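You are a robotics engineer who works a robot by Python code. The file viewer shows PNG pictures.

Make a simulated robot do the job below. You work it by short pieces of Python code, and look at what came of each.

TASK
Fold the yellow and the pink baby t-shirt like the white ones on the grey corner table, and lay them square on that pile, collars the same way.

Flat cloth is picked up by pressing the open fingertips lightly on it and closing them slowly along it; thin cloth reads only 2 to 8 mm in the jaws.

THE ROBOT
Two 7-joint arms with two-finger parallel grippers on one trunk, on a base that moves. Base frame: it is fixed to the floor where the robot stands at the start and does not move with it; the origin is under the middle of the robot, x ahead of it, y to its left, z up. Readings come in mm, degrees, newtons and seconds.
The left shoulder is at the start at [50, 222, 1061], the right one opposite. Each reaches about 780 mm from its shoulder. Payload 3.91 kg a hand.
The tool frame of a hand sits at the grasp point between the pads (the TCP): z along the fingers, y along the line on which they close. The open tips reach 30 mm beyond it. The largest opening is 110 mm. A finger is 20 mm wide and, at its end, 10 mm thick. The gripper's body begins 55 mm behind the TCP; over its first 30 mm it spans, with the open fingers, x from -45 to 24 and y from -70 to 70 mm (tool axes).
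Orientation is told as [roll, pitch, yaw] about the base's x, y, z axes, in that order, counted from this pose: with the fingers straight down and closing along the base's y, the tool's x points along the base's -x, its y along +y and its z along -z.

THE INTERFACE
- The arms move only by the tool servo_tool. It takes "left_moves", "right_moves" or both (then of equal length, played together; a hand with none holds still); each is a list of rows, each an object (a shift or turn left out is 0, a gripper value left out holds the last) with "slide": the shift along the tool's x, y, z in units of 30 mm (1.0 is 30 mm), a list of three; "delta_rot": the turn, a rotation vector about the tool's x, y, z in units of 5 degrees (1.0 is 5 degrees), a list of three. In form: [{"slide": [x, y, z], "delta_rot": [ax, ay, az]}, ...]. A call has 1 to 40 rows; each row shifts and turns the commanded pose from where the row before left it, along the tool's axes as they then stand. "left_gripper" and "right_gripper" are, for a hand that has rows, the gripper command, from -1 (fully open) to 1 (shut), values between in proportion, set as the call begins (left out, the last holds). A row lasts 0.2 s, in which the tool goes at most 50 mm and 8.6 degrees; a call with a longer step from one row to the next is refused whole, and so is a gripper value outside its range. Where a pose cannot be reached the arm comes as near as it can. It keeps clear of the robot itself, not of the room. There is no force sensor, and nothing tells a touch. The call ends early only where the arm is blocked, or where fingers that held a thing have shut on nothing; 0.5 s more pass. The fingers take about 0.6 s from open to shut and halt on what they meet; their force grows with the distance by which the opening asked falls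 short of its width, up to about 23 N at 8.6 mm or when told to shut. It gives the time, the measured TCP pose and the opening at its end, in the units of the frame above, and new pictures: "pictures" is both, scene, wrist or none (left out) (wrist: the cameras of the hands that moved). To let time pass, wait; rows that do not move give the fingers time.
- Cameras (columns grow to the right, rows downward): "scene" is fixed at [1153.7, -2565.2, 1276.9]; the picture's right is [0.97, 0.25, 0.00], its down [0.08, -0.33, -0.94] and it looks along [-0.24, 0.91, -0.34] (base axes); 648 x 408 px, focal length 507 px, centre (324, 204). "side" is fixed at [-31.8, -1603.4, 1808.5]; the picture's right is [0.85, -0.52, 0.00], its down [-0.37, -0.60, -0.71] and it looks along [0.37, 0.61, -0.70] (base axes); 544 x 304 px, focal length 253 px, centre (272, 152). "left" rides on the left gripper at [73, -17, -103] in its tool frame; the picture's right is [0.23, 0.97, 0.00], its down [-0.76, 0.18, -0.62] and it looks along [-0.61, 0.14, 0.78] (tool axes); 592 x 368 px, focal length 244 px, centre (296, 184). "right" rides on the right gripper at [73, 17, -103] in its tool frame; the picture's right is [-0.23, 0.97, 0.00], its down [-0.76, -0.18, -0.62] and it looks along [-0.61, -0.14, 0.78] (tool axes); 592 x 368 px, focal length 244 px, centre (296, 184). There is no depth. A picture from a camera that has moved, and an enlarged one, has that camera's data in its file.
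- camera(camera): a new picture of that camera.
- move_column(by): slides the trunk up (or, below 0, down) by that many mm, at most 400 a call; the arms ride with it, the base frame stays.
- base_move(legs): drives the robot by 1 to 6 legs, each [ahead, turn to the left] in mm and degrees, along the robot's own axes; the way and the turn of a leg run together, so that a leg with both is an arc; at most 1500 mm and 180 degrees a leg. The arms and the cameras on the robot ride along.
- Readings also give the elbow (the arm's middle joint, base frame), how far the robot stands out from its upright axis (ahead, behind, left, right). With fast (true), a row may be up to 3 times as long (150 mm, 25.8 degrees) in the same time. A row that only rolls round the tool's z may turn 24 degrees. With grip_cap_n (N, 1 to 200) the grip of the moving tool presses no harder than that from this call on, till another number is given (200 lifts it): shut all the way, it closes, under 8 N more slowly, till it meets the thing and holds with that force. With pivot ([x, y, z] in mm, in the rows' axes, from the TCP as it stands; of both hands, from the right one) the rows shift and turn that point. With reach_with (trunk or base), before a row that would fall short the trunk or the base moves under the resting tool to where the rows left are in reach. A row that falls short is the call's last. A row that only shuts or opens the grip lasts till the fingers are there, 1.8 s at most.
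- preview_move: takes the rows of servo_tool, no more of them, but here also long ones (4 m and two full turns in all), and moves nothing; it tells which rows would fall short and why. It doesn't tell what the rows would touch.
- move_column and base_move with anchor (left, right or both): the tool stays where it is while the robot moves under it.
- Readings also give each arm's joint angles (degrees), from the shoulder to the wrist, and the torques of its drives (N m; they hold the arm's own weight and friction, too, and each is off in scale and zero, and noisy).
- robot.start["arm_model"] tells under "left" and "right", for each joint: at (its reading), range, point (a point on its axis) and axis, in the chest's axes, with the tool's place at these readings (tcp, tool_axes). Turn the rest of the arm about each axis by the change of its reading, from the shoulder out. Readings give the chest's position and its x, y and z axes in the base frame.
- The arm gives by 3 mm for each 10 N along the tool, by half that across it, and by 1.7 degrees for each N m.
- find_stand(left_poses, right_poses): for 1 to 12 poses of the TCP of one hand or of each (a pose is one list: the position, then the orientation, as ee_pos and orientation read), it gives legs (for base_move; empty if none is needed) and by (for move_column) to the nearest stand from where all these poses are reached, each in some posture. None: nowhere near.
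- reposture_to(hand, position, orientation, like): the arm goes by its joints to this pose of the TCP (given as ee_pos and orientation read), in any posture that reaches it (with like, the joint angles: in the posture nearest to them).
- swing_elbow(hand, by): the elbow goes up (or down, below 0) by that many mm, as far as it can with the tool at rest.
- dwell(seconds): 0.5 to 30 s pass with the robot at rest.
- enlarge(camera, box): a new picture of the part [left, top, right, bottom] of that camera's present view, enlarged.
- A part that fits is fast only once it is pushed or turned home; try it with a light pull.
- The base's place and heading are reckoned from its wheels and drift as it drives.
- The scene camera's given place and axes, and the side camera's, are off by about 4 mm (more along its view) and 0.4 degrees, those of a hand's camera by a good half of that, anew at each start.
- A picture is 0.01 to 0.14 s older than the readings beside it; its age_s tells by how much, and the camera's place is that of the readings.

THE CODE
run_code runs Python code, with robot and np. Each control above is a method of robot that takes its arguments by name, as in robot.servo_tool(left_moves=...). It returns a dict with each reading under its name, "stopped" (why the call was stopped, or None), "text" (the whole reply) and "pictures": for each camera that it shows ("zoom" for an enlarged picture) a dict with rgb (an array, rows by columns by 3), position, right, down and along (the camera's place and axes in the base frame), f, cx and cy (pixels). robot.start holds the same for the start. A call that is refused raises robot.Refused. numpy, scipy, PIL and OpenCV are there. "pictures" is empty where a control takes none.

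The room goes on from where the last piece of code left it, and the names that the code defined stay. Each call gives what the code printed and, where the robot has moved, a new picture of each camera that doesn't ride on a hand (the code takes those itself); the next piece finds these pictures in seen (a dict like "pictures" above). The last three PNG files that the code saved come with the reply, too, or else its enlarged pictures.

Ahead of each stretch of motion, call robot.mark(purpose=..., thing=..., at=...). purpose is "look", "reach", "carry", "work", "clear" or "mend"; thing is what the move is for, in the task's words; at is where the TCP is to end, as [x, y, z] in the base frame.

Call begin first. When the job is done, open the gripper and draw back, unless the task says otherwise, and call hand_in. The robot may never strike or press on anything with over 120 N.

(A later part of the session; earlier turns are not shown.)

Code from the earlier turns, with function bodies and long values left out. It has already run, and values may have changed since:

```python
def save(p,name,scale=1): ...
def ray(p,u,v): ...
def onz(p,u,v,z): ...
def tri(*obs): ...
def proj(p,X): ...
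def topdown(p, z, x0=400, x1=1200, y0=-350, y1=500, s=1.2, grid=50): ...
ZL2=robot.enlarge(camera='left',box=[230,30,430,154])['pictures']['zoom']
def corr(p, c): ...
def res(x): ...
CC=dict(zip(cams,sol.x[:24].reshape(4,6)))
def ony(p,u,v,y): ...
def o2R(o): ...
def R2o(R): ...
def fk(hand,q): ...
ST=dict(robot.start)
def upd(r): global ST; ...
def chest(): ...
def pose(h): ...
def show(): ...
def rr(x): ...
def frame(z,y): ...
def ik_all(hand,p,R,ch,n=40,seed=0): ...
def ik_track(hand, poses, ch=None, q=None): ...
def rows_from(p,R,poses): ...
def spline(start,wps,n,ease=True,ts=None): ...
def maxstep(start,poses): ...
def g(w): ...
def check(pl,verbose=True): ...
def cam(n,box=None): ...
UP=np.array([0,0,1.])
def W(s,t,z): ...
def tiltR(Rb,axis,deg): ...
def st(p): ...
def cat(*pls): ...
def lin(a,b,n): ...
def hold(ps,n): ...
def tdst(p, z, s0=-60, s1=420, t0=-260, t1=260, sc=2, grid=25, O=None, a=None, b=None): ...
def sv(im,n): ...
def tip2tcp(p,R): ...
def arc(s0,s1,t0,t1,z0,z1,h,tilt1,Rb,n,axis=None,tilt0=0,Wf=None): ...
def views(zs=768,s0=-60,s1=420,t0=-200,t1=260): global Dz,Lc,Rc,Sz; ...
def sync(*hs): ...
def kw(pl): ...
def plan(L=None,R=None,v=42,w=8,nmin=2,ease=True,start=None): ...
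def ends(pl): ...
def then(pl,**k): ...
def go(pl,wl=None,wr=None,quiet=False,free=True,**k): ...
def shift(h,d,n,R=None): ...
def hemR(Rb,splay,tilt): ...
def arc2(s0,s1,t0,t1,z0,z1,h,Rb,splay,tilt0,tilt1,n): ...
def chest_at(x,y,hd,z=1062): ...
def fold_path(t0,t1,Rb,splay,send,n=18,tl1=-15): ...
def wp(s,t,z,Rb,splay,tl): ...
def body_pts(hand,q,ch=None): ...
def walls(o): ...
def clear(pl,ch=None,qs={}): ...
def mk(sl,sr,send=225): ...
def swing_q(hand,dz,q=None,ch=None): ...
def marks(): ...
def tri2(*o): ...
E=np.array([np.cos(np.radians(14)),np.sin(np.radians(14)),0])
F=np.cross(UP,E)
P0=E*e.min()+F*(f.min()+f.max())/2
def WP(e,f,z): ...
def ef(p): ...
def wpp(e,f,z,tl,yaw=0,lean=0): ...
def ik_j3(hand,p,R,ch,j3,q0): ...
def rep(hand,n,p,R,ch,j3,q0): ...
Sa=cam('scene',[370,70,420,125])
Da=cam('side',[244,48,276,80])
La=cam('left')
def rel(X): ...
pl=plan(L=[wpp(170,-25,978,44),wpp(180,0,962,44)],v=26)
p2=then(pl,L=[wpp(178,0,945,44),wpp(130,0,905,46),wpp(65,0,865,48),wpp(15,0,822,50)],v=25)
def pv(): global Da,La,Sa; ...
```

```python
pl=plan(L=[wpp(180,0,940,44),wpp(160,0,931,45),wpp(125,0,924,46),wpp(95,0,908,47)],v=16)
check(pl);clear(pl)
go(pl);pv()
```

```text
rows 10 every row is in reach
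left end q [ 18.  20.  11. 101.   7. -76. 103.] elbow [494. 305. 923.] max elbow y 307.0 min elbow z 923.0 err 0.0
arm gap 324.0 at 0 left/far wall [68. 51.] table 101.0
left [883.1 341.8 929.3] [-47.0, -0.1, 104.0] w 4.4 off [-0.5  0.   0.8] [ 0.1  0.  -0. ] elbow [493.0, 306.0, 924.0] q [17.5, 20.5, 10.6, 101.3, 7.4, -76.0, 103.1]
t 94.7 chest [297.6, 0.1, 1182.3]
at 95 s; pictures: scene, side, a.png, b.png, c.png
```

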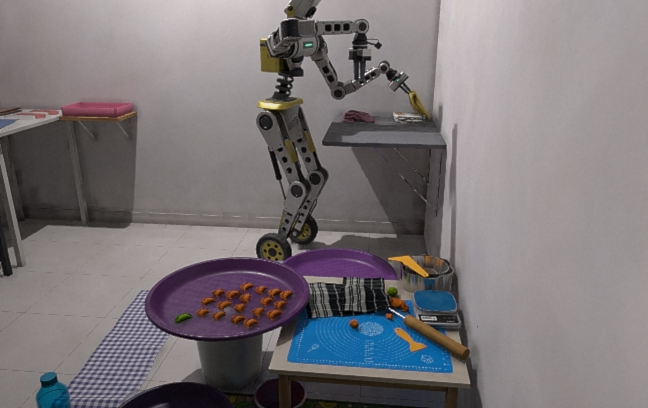

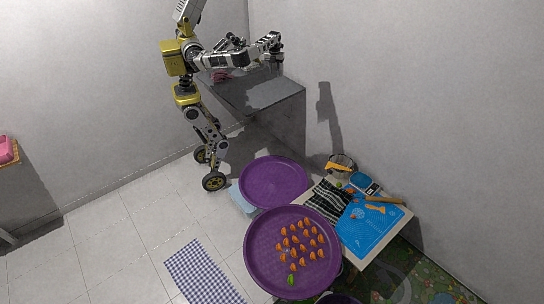

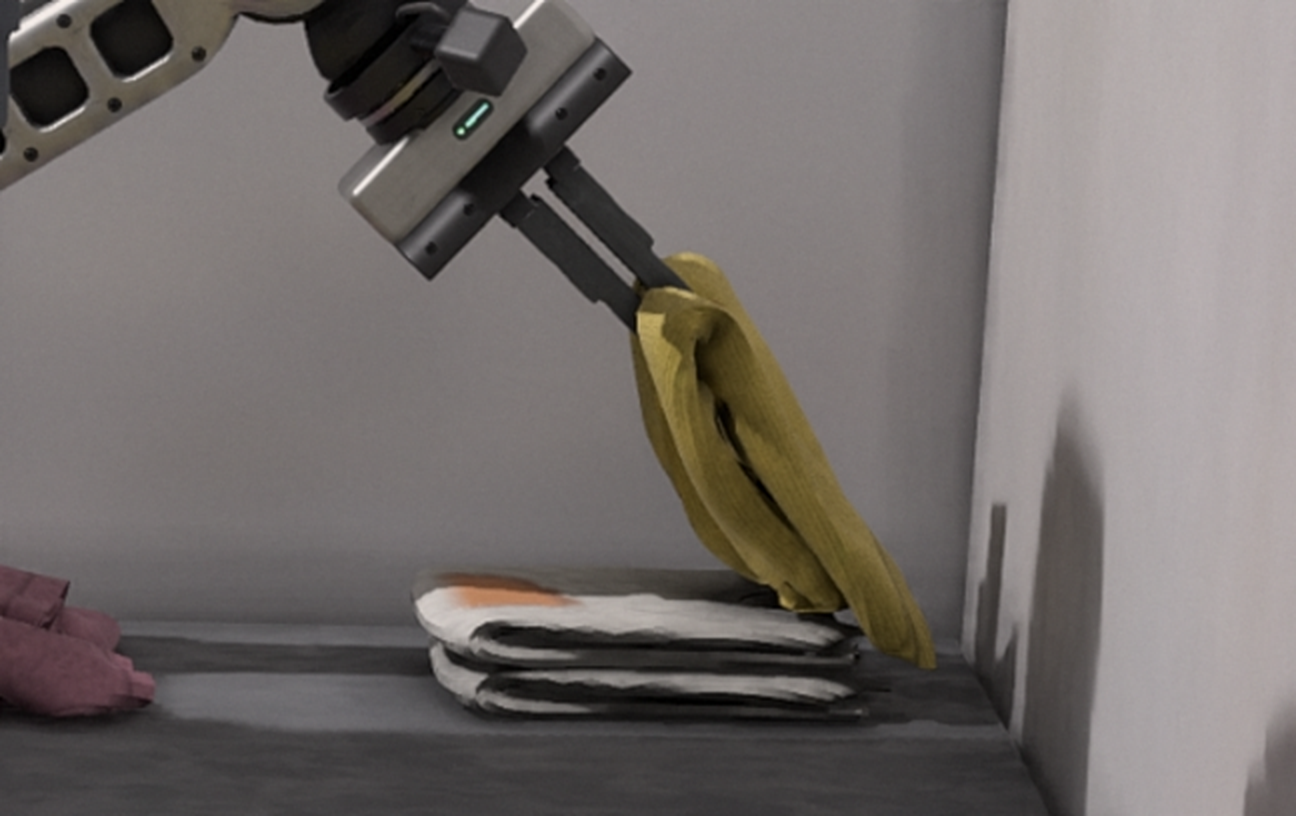

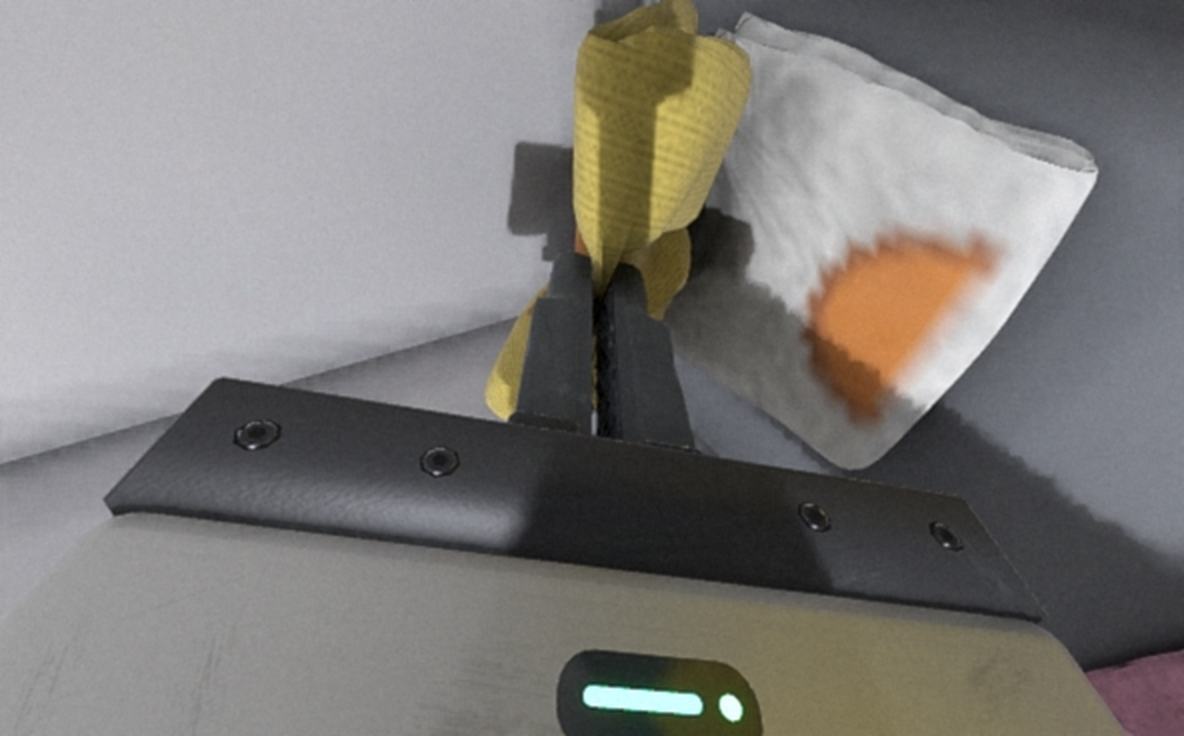

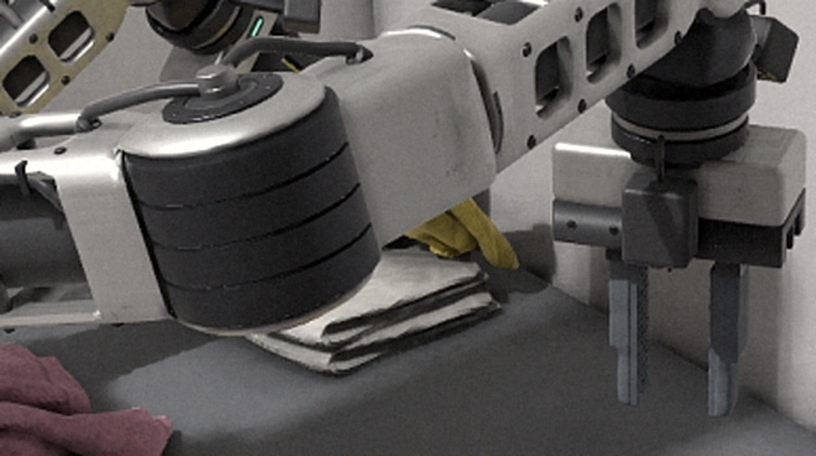

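```python
pl=plan(L=[wpp(62,0,880,49),wpp(36,0,850,52),wpp(24,0,826,54)],v=16)
check(pl);clear(pl)
go(pl);pv()
```

```text
rows 9 every row is in reach
left end q [ -5.  13.  12. 109.  -0. -54. 107.] elbow [382. 283. 892.] max elbow y 305.0 min elbow z 892.0 err 0.0
arm gap 324.0 at 0 left/far wall [ 66. 144.] table 53.0
left [812.8 324.3 844.2] [-53.6, 0.0, 103.7] w 4.1 off [0.3 0.3 0.6] [-0.1  0.4 -0.3] elbow [383.0, 287.0, 893.0] q [-4.8, 13.5, 12.2, 109.2, 0.4, -54.8, 107.1]
t 97.2 chest [297.6, 0.1, 1182.1]
at 98 s; pictures: scene, side, a.png, b.png, c.png
```

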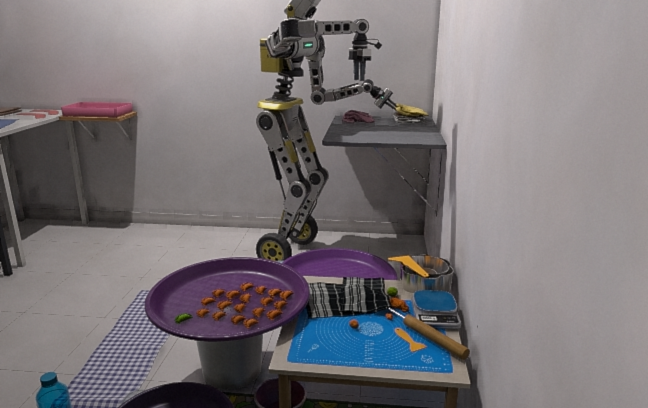

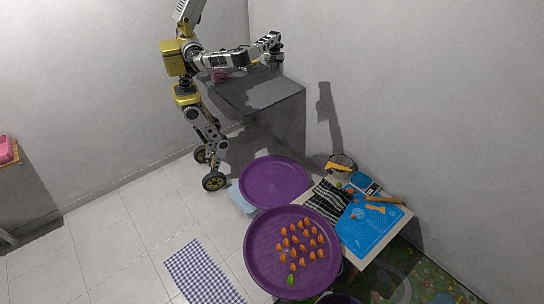

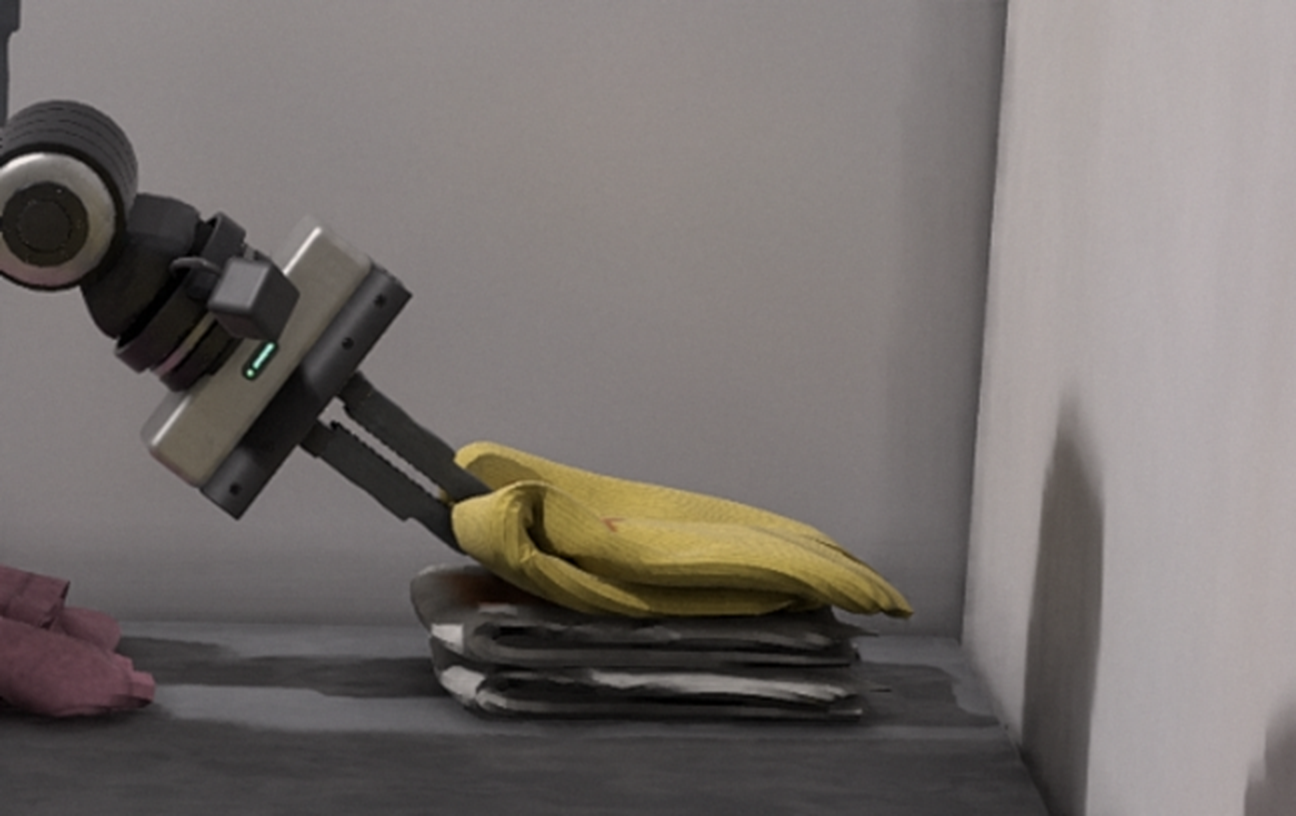

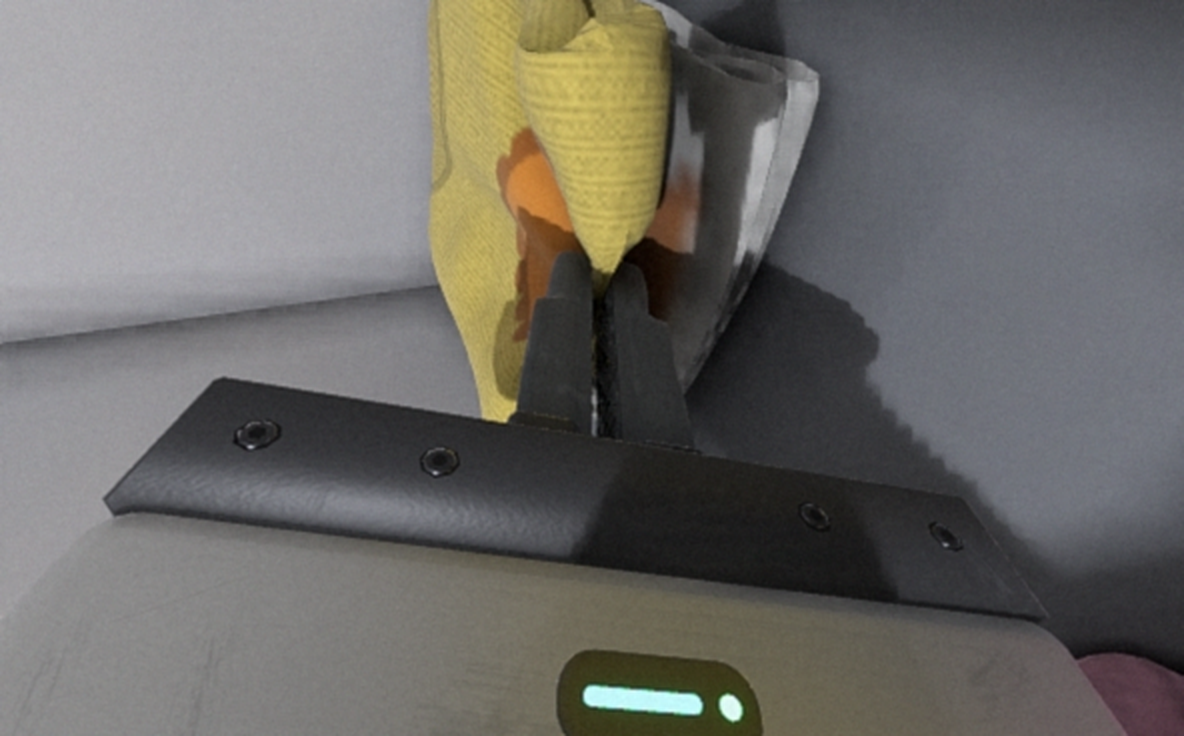

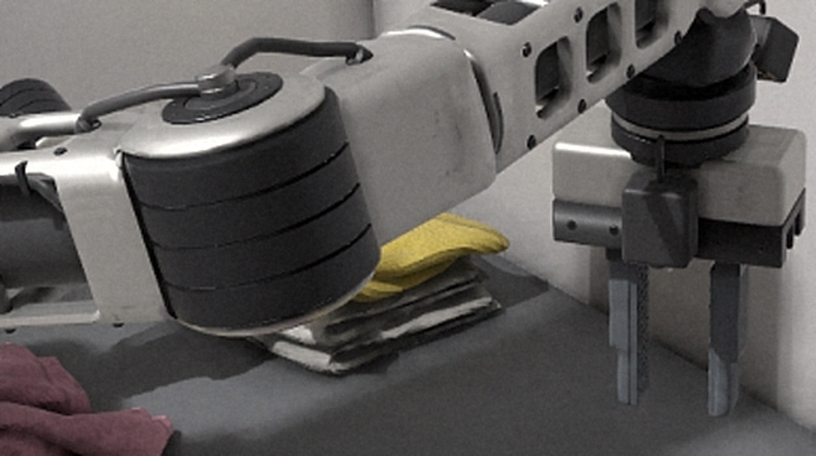

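```python
def tre(*o):
    X,e=tri(*o);return ef(X),e
print('yellow nose right',tre((Sa,528/2,520/2),(La,588/2,15/2)))
print('yellow collar right',tre((Sa,912/2,612/2),(Da,508/1.5,245/1.5)))
print('white nose right',tre((Sa,470/2,645/2),(La,815/2,85/2),(Da,325/1.5,335/1.5)))
print('white hem right',tre((Sa,860/2,658/2),(Da,490/1.5,280/1.5)))
```

```text
yellow nose right (array([ 35.6, -67. , 840.1]), [1.0, 1.0])
yellow collar right (array([188.3, -68.6, 804.7]), [1.1, 1.1])
white nose right (array([ 13. , -66.8, 791.9]), [2.9, 8.5, 6.2])
white hem right (array([168.6, -70.3, 786.5]), [1.4, 1.4])
at 98 s; pictures: none, as the robot has not moved
```

```python
pl=plan(L=[wpp(15,0,817,54)],v=6);go(pl,quiet=True)
robot.mark(purpose='clear',thing='folded yellow t-shirt',at=WP(-90,-10,930).round().tolist())
pl={'left':[wpp(14,0,819,54),wpp(9,0,821,54)]}
pl=then(pl,L=[wpp(-15,0,828,53),wpp(-45,-3,860,48),wpp(-60,-8,915,42)],v=24)
check(pl);clear(pl)
go(pl,wl=26,grip_cap_n=200)
Sa=cam('scene',[380,92,440,130]);La=cam('left');Da=cam('side',[230,50,270,76])
save(Sa,'a.png',2);save(La,'b.png',2);save(Da,'c.png',1.5)
```

```text
rows 9 every row is in reach
left end q [ -3.  15.  14. 135.   6. -93. 107.] elbow [392. 295. 895.] max elbow y 295.0 min elbow z 892.0 err 0.0
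arm gap 324.0 at 0 left/far wall [ 63. 219.] table 46.0
left [735.6 297.1 936.9] [-42.5, 0.3, 103.8] w 26.2 off [-1.4  0.1 -0.4] [-0.2 -0.6 -0.2] elbow [388.0, 293.0, 895.0] q [-3.9, 14.6, 14.6, 135.0, 6.3, -92.4, 106.3]
t 102.3 chest [297.6, -0.0, 1182.0]
at 102 s; pictures: scene, side, a.png, b.png, c.png
```

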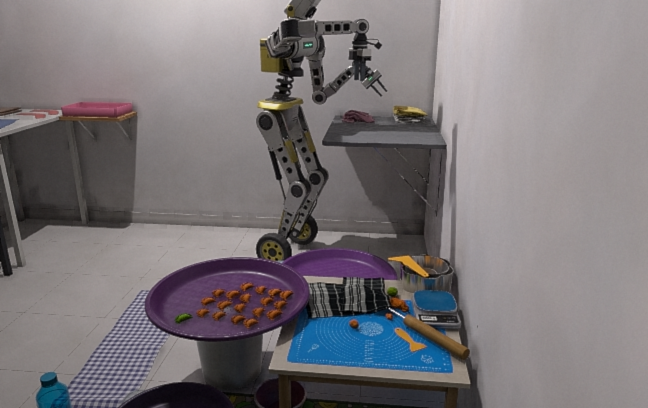

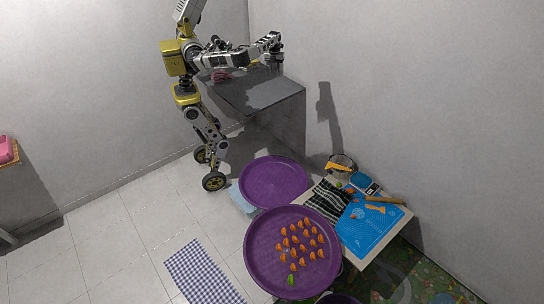

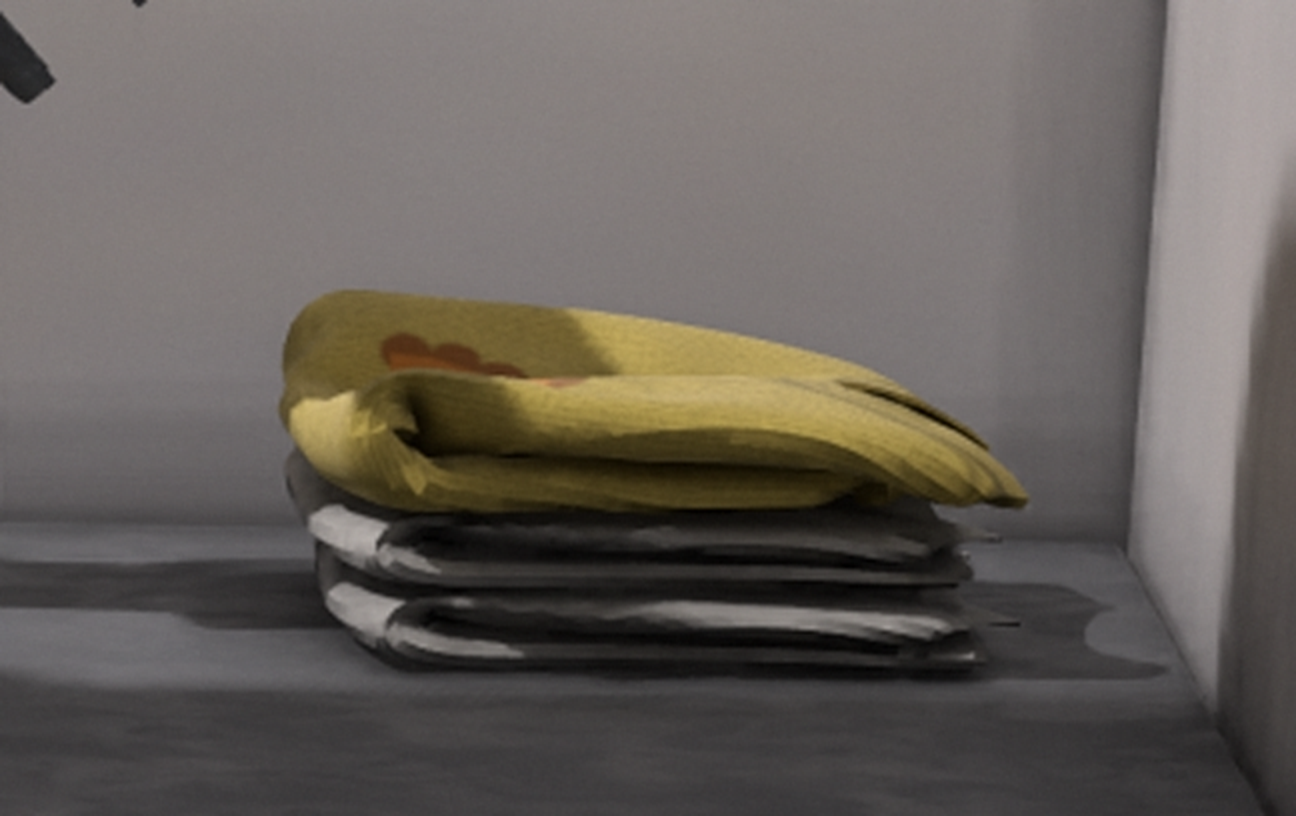

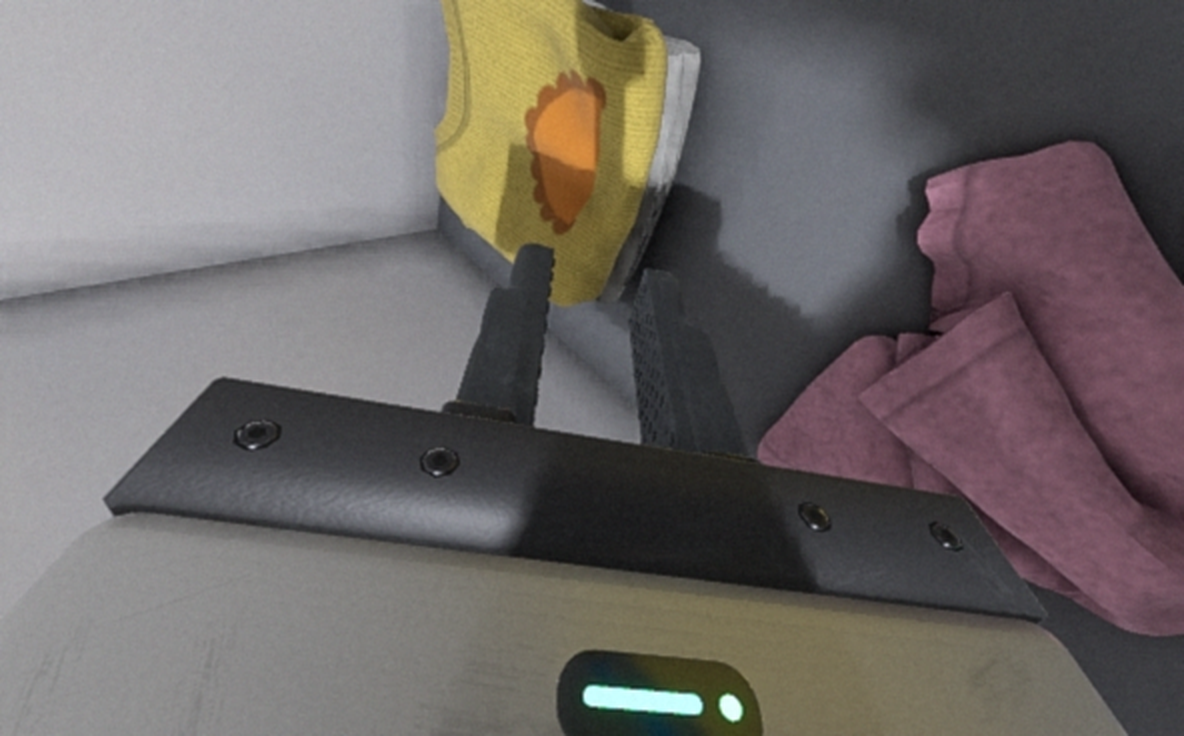

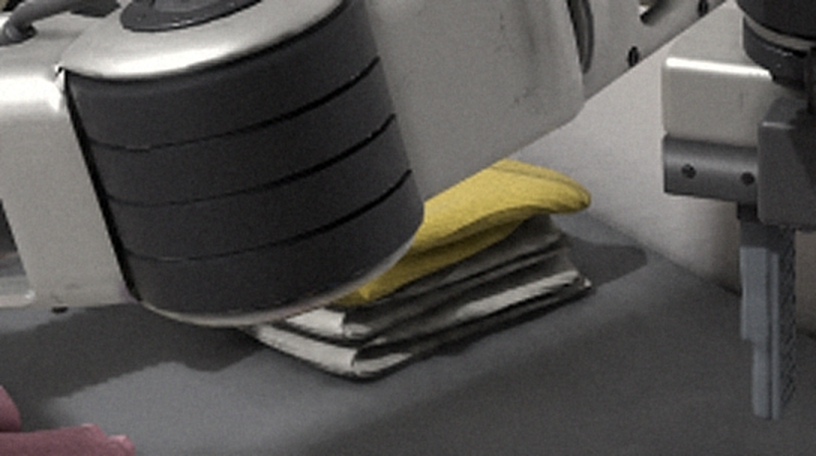

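```python
Lp=cam('left',[370,60,592,320]);Sp=cam('scene',[338,104,380,130]);Dp=cam('side',[208,64,240,88])
save(Lp,'a.png',2.5);save(Sp,'b.png',2);save(Dp,'c.png',2)
```

```text
at 102 s; pictures: a.png, b.png, c.png
```

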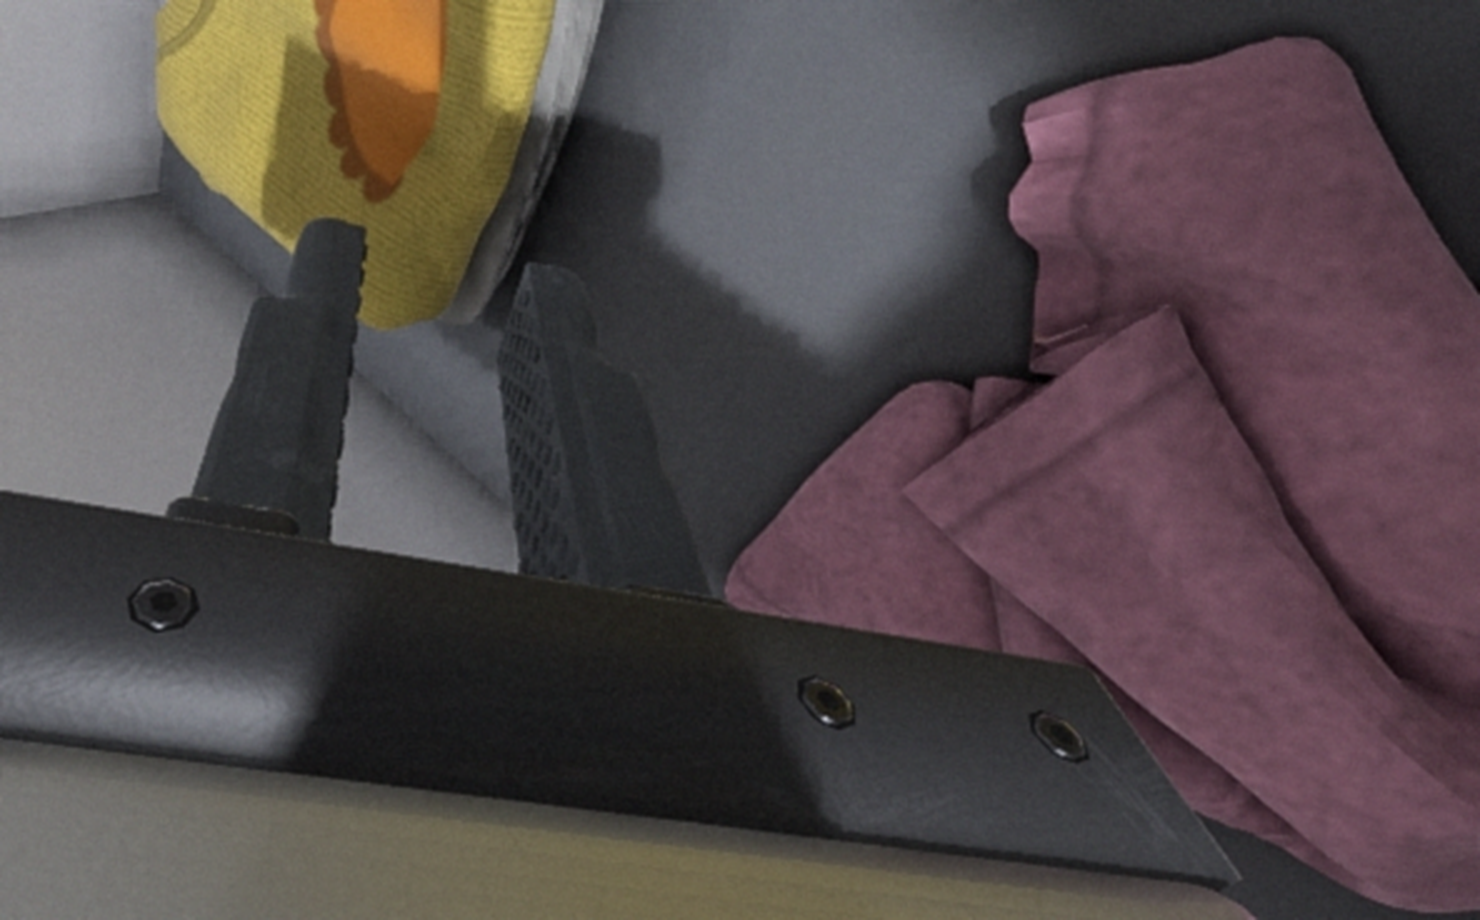

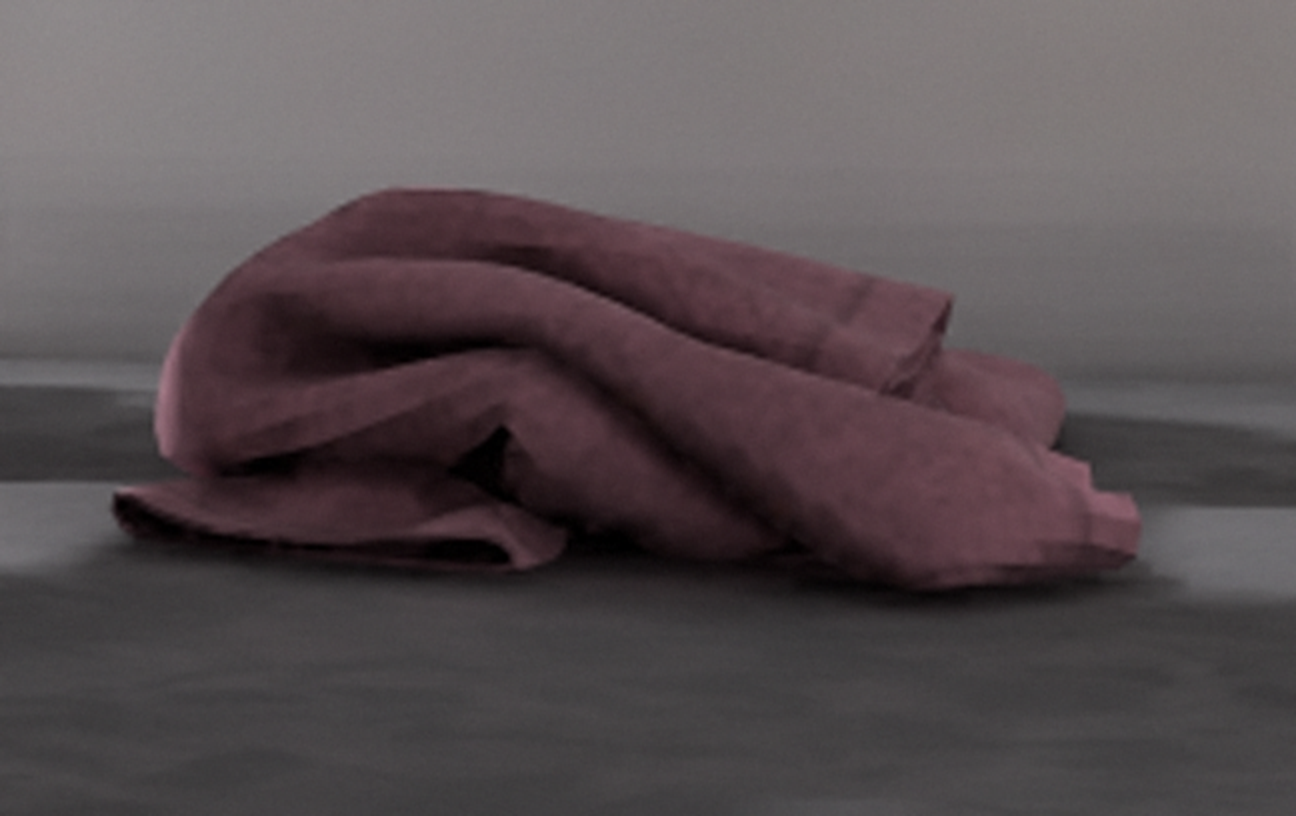

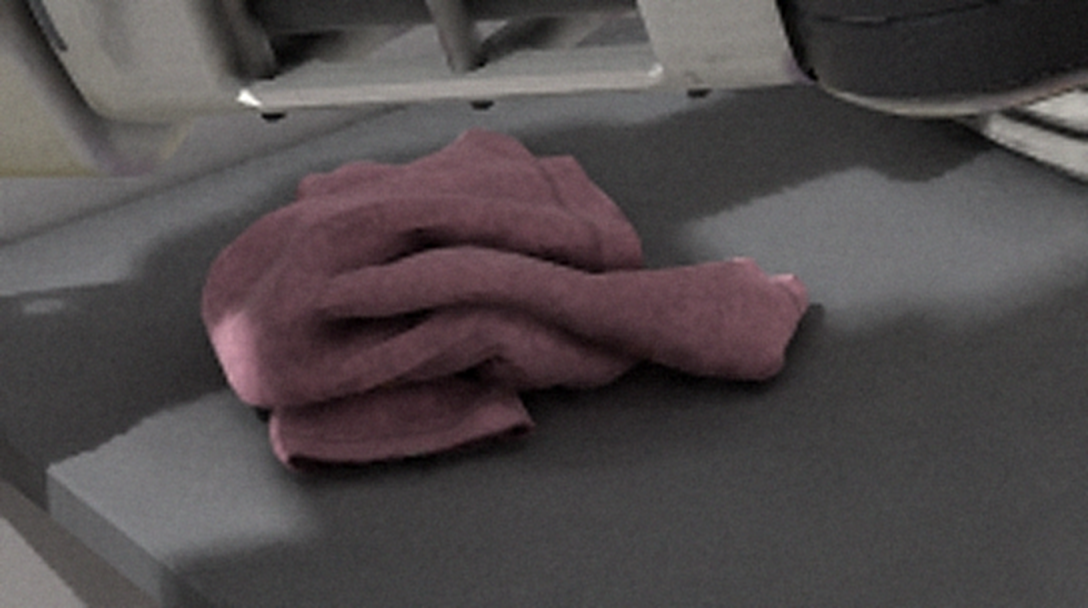

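```python
RPAT=frame(-UP,F)
def wpat(e,f,z,tl):
    R=tiltR(RPAT,F,-tl);return (tip2tcp(WP(e,f,z),R),R)
pl=plan(L=[wpat(15,2,885,28),wpat(24,2,850,22)],v=30,w=8.3)
check(pl);clear(pl)
p2=then(pl,L=[wpat(24,2,812,22)],v=14);check(p2);clear(p2)
Lq=cam('left',[200,0,380,170])
print('yellow left nose',tre((Sa,335/2,292/2),(La,570/2,303/2)))
save(Lq,'a.png',2)
```

```text
rows 16 every row is in reach
left end q [ 18.  44. -11.  99.  35. -89.  35.] elbow [492. 405. 984.] max elbow y 418.0 min elbow z 898.0 err 0.0
arm gap 324.0 at 1 left/far wall [-46. 201.] table 76.0
rows 20 every row is in reach
left end q [ 16.  43. -12.  95.  33. -83.  34.] elbow [484. 399. 974.] max elbow y 418.0 min elbow z 898.0 err 0.0
arm gap 324.0 at 1 left/far wall [-46. 201.] table 76.0
yellow left nose (array([ 14.5,  62.1, 836.8]), [5.4, 5.4])
at 102 s; pictures: scene, side, a.png
```

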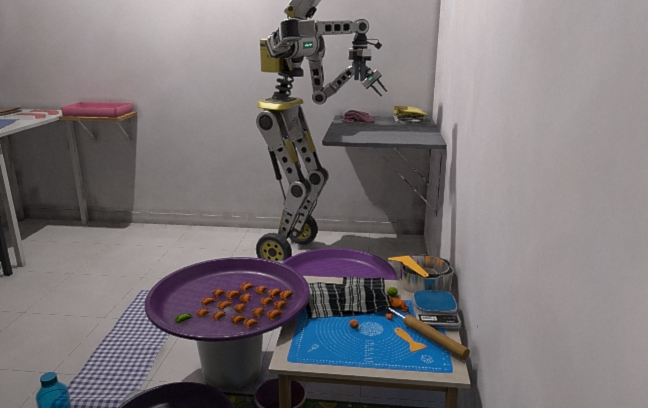

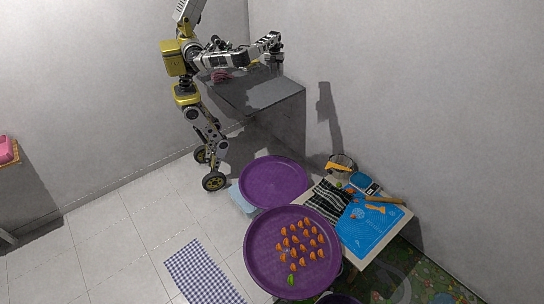

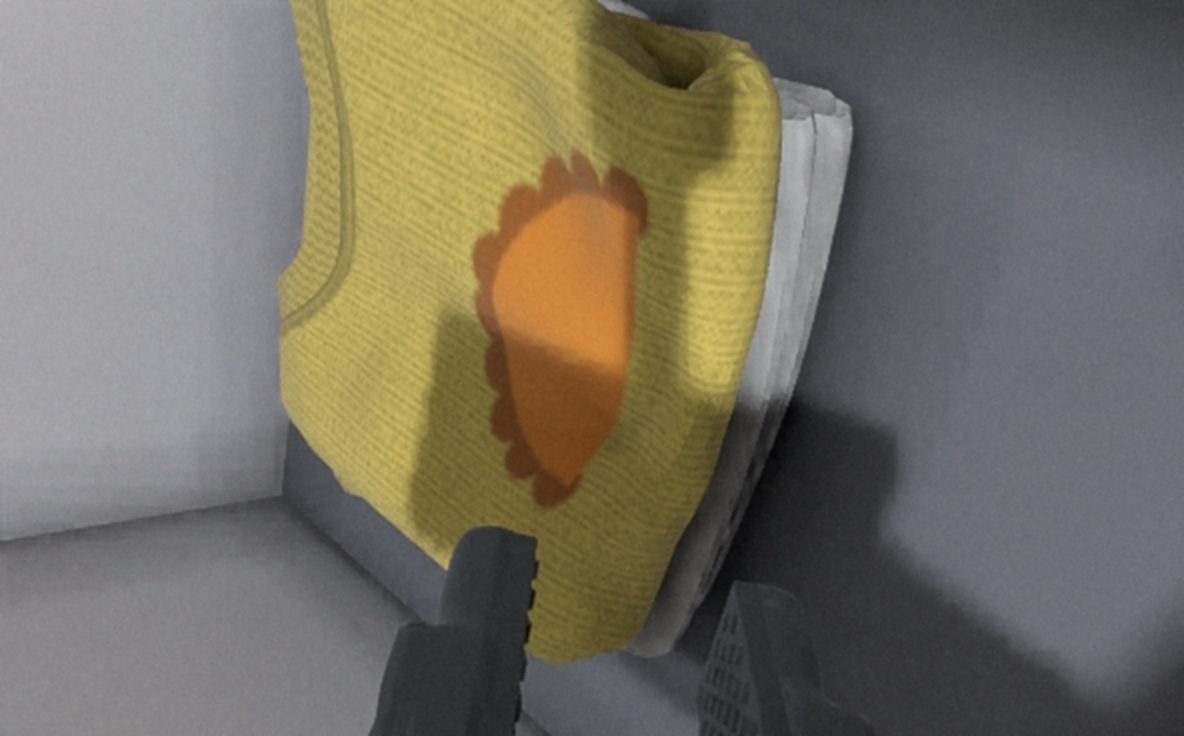

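```python
def jpath(hand,q1,n=10,ch=None):
    ch=ch or chest();q0=np.array(ST[hand+'_joint angles']);out=[]
    for u in np.linspace(0,1,n+1):
        q=q0+(q1-q0)*u;P,R,_=fk(hand,q);b=body_pts(hand,q,ch);out.append((ch[1]@(P+30*R[:,2])+ch[0],np.round(walls(b)),round((b[:-4,2]-b[:-4,3]).min())))
    return out
PP=wpat(22,2,862,24)
q1=rep('left','pat',*PP,chest(),18,[15,10,18,100,10,-88,10])
for x in jpath('left',q1,6): print(ef(x[0]),x[1:])
o=ik_track('left',spline(PP,[wpat(24,2,810,24)],4),None,q1);print(o[-1][0].round(),walls(body_pts('left',o[-1][0])))
```

```text
pat err 0 [  20   12   18  102    4 -101    3] elbow [502. 264. 916.] walls [ 76. 207.] lowest 856
[-61.3  -7.3 915. ] (array([ 65., 291.]), 835)
[-44.2  -1.4 903.4] (array([ 72., 274.]), 835)
[-28.5   3.  892.9] (array([ 80., 256.]), 836)
[-14.    5.6 883.4] (array([ 87., 242.]), 839)
[-8.000e-01  6.400e+00  8.751e+02] (array([ 87., 231.]), 843)
[ 11.3   5.2 867.9] (array([ 79., 218.]), 849)
[ 22.1   2.  862. ] (array([ 76., 207.]), 856)
[ 16.  11.  18.  96.   4. -91.   3.] (np.float64(75.90011053314872), np.float64(204.79350649555204))
at 102 s; pictures: none, as the robot has not moved
```

```python
robot.mark(purpose='work',thing='folded yellow t-shirt, pat it flat',at=wpat(24,2,812,24)[0].round().tolist())
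upd(robot.reposture_to(hand='left',position=PP[0].tolist(),orientation=R2o(PP[1]).tolist(),like=q1.tolist()));sync()
print(ST['stopped'],ST['left_joint angles'],ST['left_elbow'],pose('left')[0]-PP[0])
Lq=cam('left');save(Lq,'a.png',2);sv(tdst(Lq,825,-120,120,-40,220,3,20,P0,F,E),'b.png')
```

```text
None [20.1, 12.3, 17.7, 101.7, 4.4, -100.8, 3.8] [503.0, 266.0, 917.0] [ 0.45584618 -0.11141063  0.49363627]
at 105 s; pictures: scene, side, a.png, b.png
```

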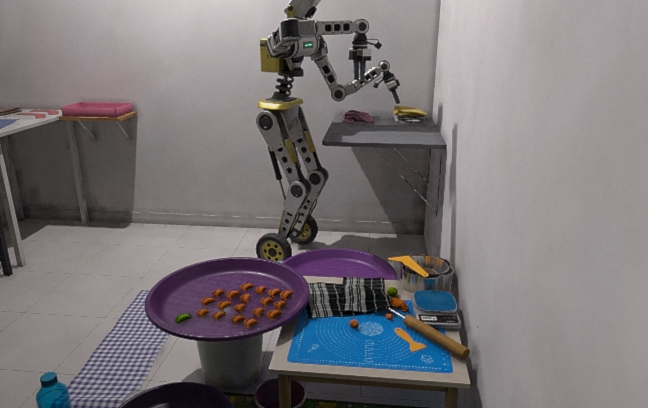

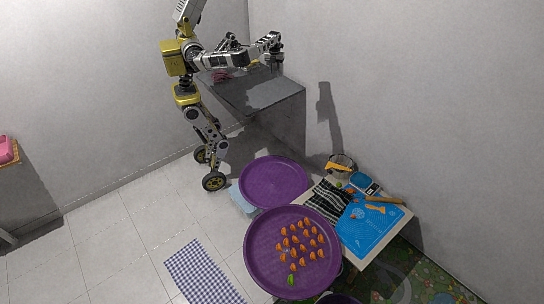

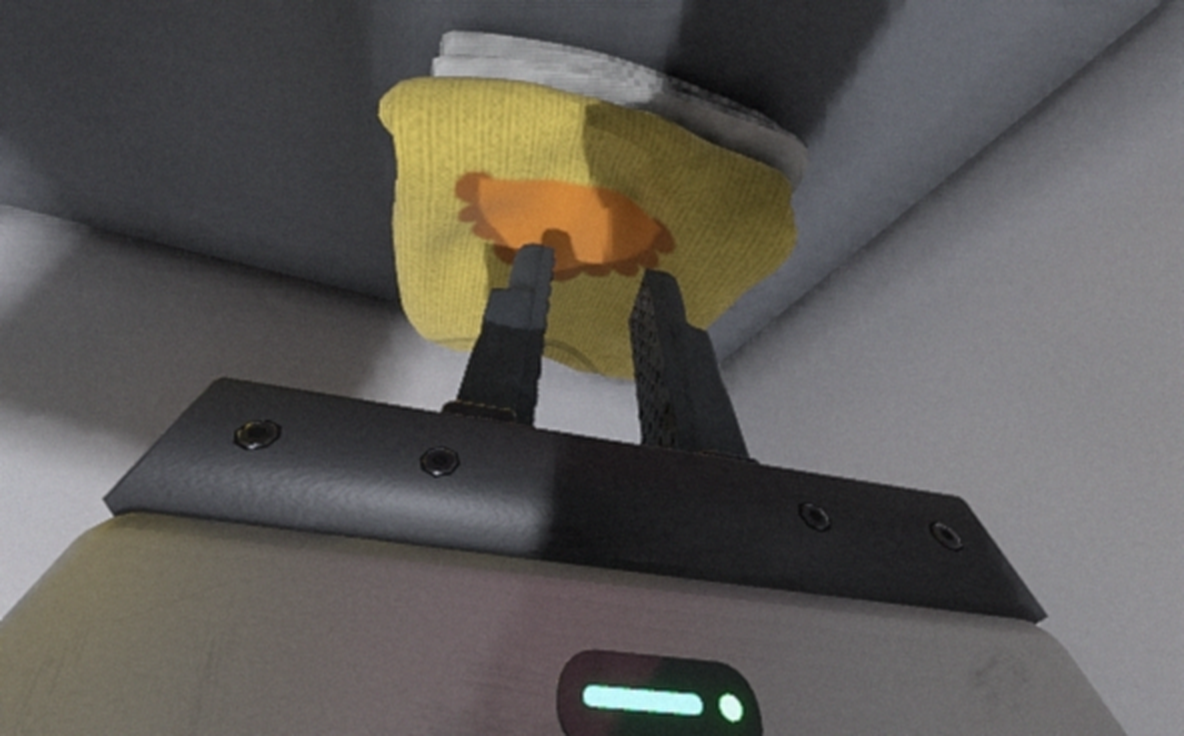

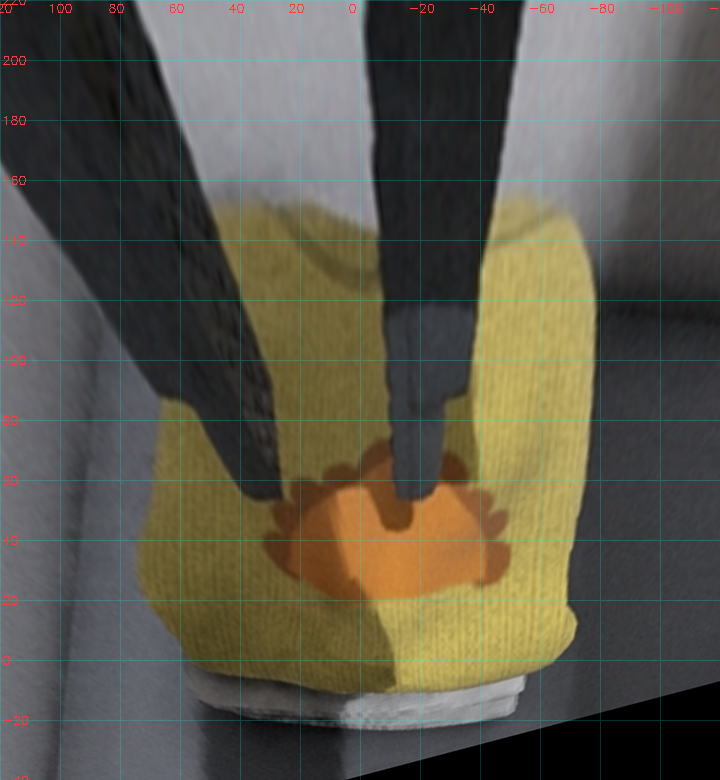

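```python
pl={'left':[wpat(23,-1,858,24),wpat(24,-2,848,24)]}
pl=then(pl,L=[wpat(24,-2,816,24)],v=11,ease=False);pl=then(pl,L=[wpat(24,-2,809,24)],v=4,ease=False)
check(pl);clear(pl)
go(pl,wl=96,free=False)
Sa=cam('scene',[380,92,440,130]);La=cam('left');save(Sa,'a.png',2);save(La,'b.png',2)
```

```text
rows 7 every row is in reach
left end q [ 16.  11.  17.  96.   4. -91.   4.] elbow [484. 260. 907.] max elbow y 265.0 min elbow z 907.0 err 0.0
arm gap 324.0 at 0 left/far wall [ 79. 204.] table 85.0
left [825.  325.  840.9] [0.4, -24.8, 13.9] w 96.1 off [ 0.3 -0.   4.5] [ 0.5 -0.7  0.1] elbow [484.0, 261.0, 908.0] q [16.0, 10.7, 17.0, 97.0, 3.4, -90.8, 4.3]
t 106.4 chest [296.9, -0.4, 1182.4]
at 106 s; pictures: scene, side, a.png, b.png
```

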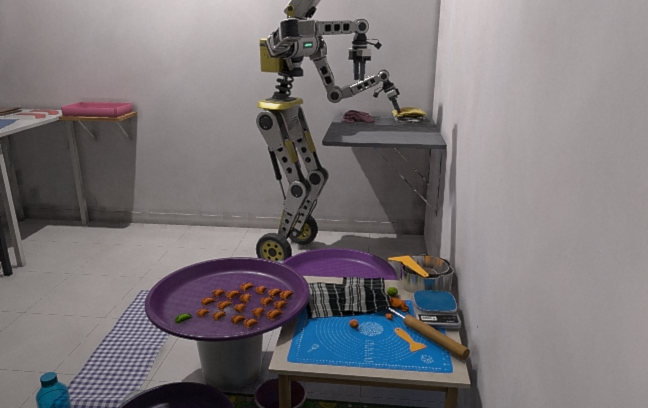

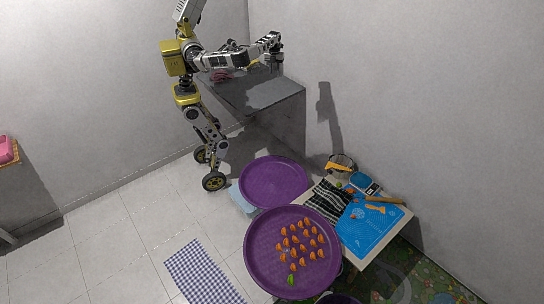

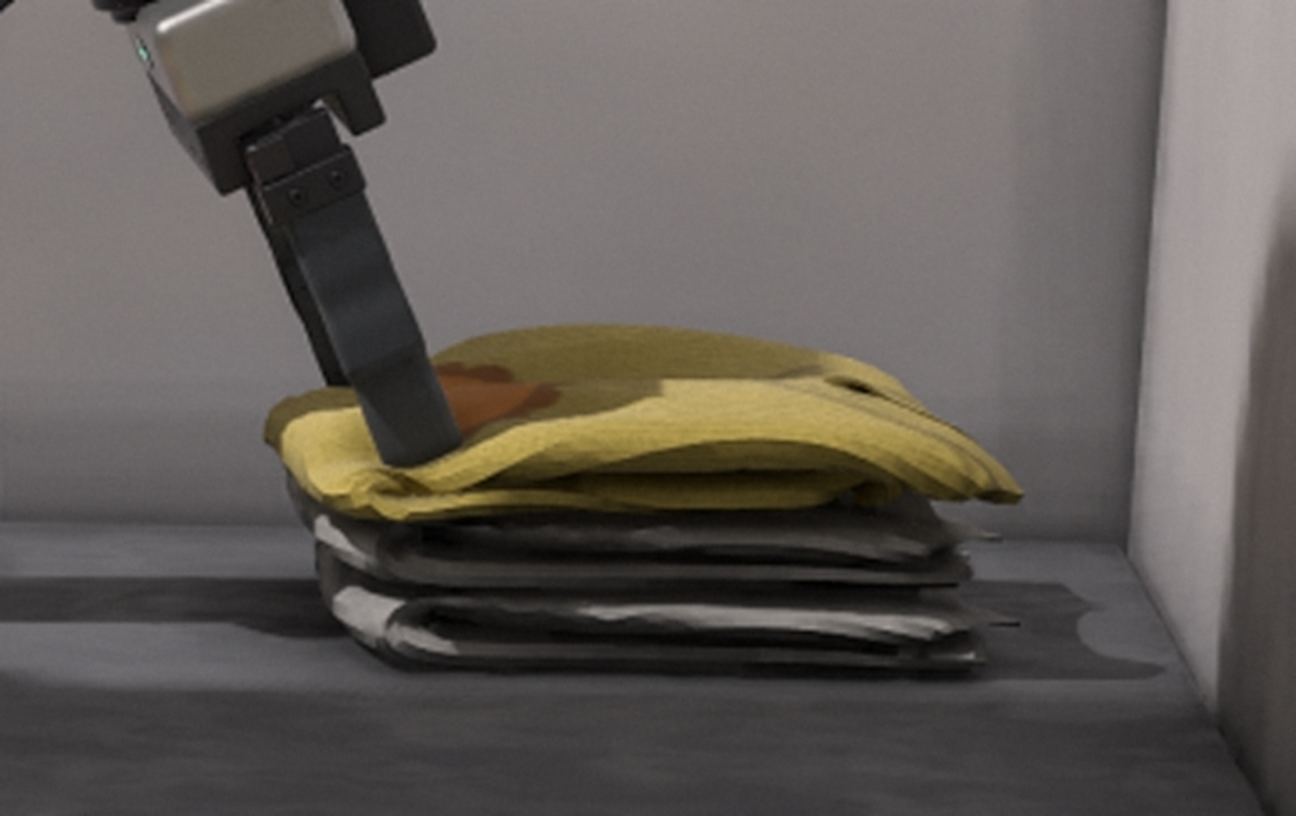

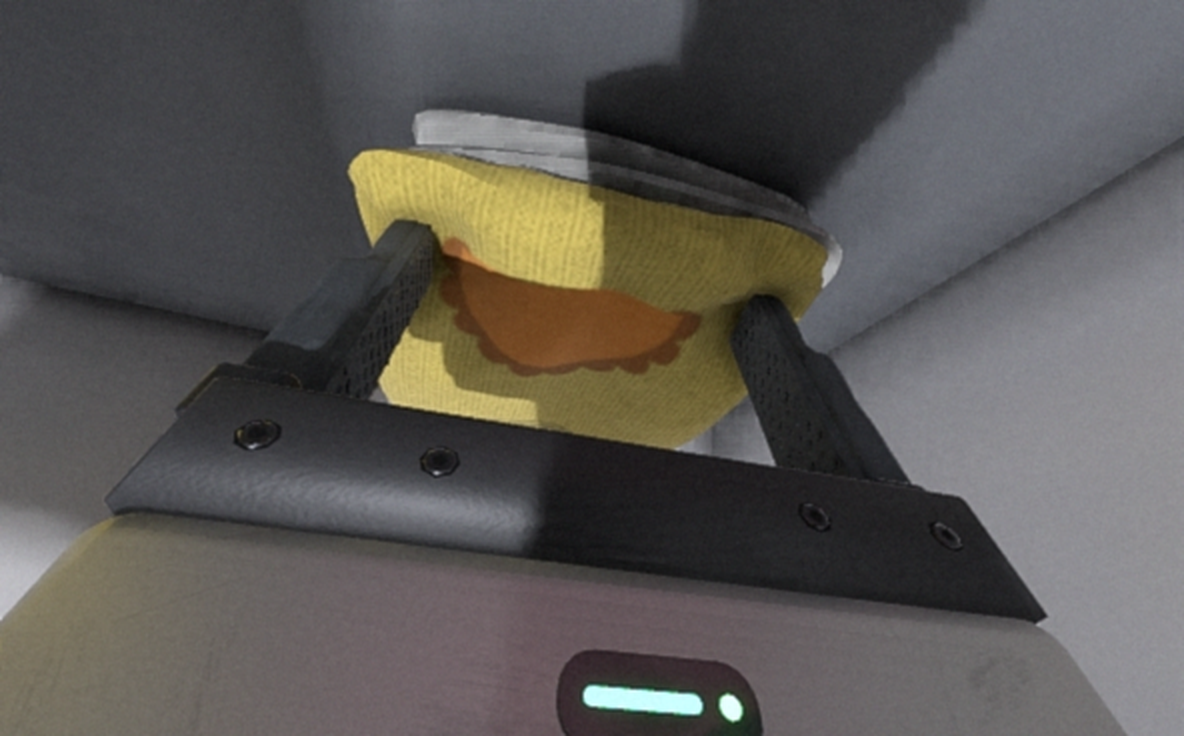

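```python
ZL2c=corr(ZL2,CC['L'])
print('hem tip',tri((Lp,1025/2.5,105/2.5),(ZL2c,305/2,707/2),(Sp,1138/2,545/2)))
print('knee',tri((Lp,1295/2.5,38/2.5),(ZL2c,222/2,615/2),(Sp,920/2,588/2)))
print('C1',tri((Lp,903/2.5,490/2.5),(ZL2c,520/2,678/2),(Sp,953/2,296/2)))
print('top piece right',tri((Lp,1168/2.5,305/2.5),(ZL2c,362/2,635/2),(Sp,885/2,390/2)))
print('left sleeve far corner',tri((Lp,727/2.5,585/2.5),(ZL2c,720/2,690/2)))
print('bulge',tri((Lp,1010/2.5,205/2.5),(ZL2c,345/2,695/2),(Sp,1090/2,465/2)))
sv(topdown(ZL2c,775,500,780,170,450,3.5,20),'a.png');sv(topdown(Lp,775,560,780,170,400,3.5,20),'b.png')
```

```text
hem tip (array([721.7, 250.8, 769. ]), [1.7, 2.4, 1.0])
knee (array([690.6, 213.1, 766.1]), [2.1, 1.8, 2.7])
C1 (array([672.7, 326.6, 799.9]), [2.1, 1.7, 1.0])
top piece right (array([671.3, 262.1, 793.3]), [4.1, 3.9, 1.4])
left sleeve far corner (array([676.7, 414.7, 768.3]), [1.5, 1.5])
bulge (array([707.8, 265.8, 779.8]), [2.4, 0.7, 1.8])
at 106 s; pictures: a.png, b.png
```

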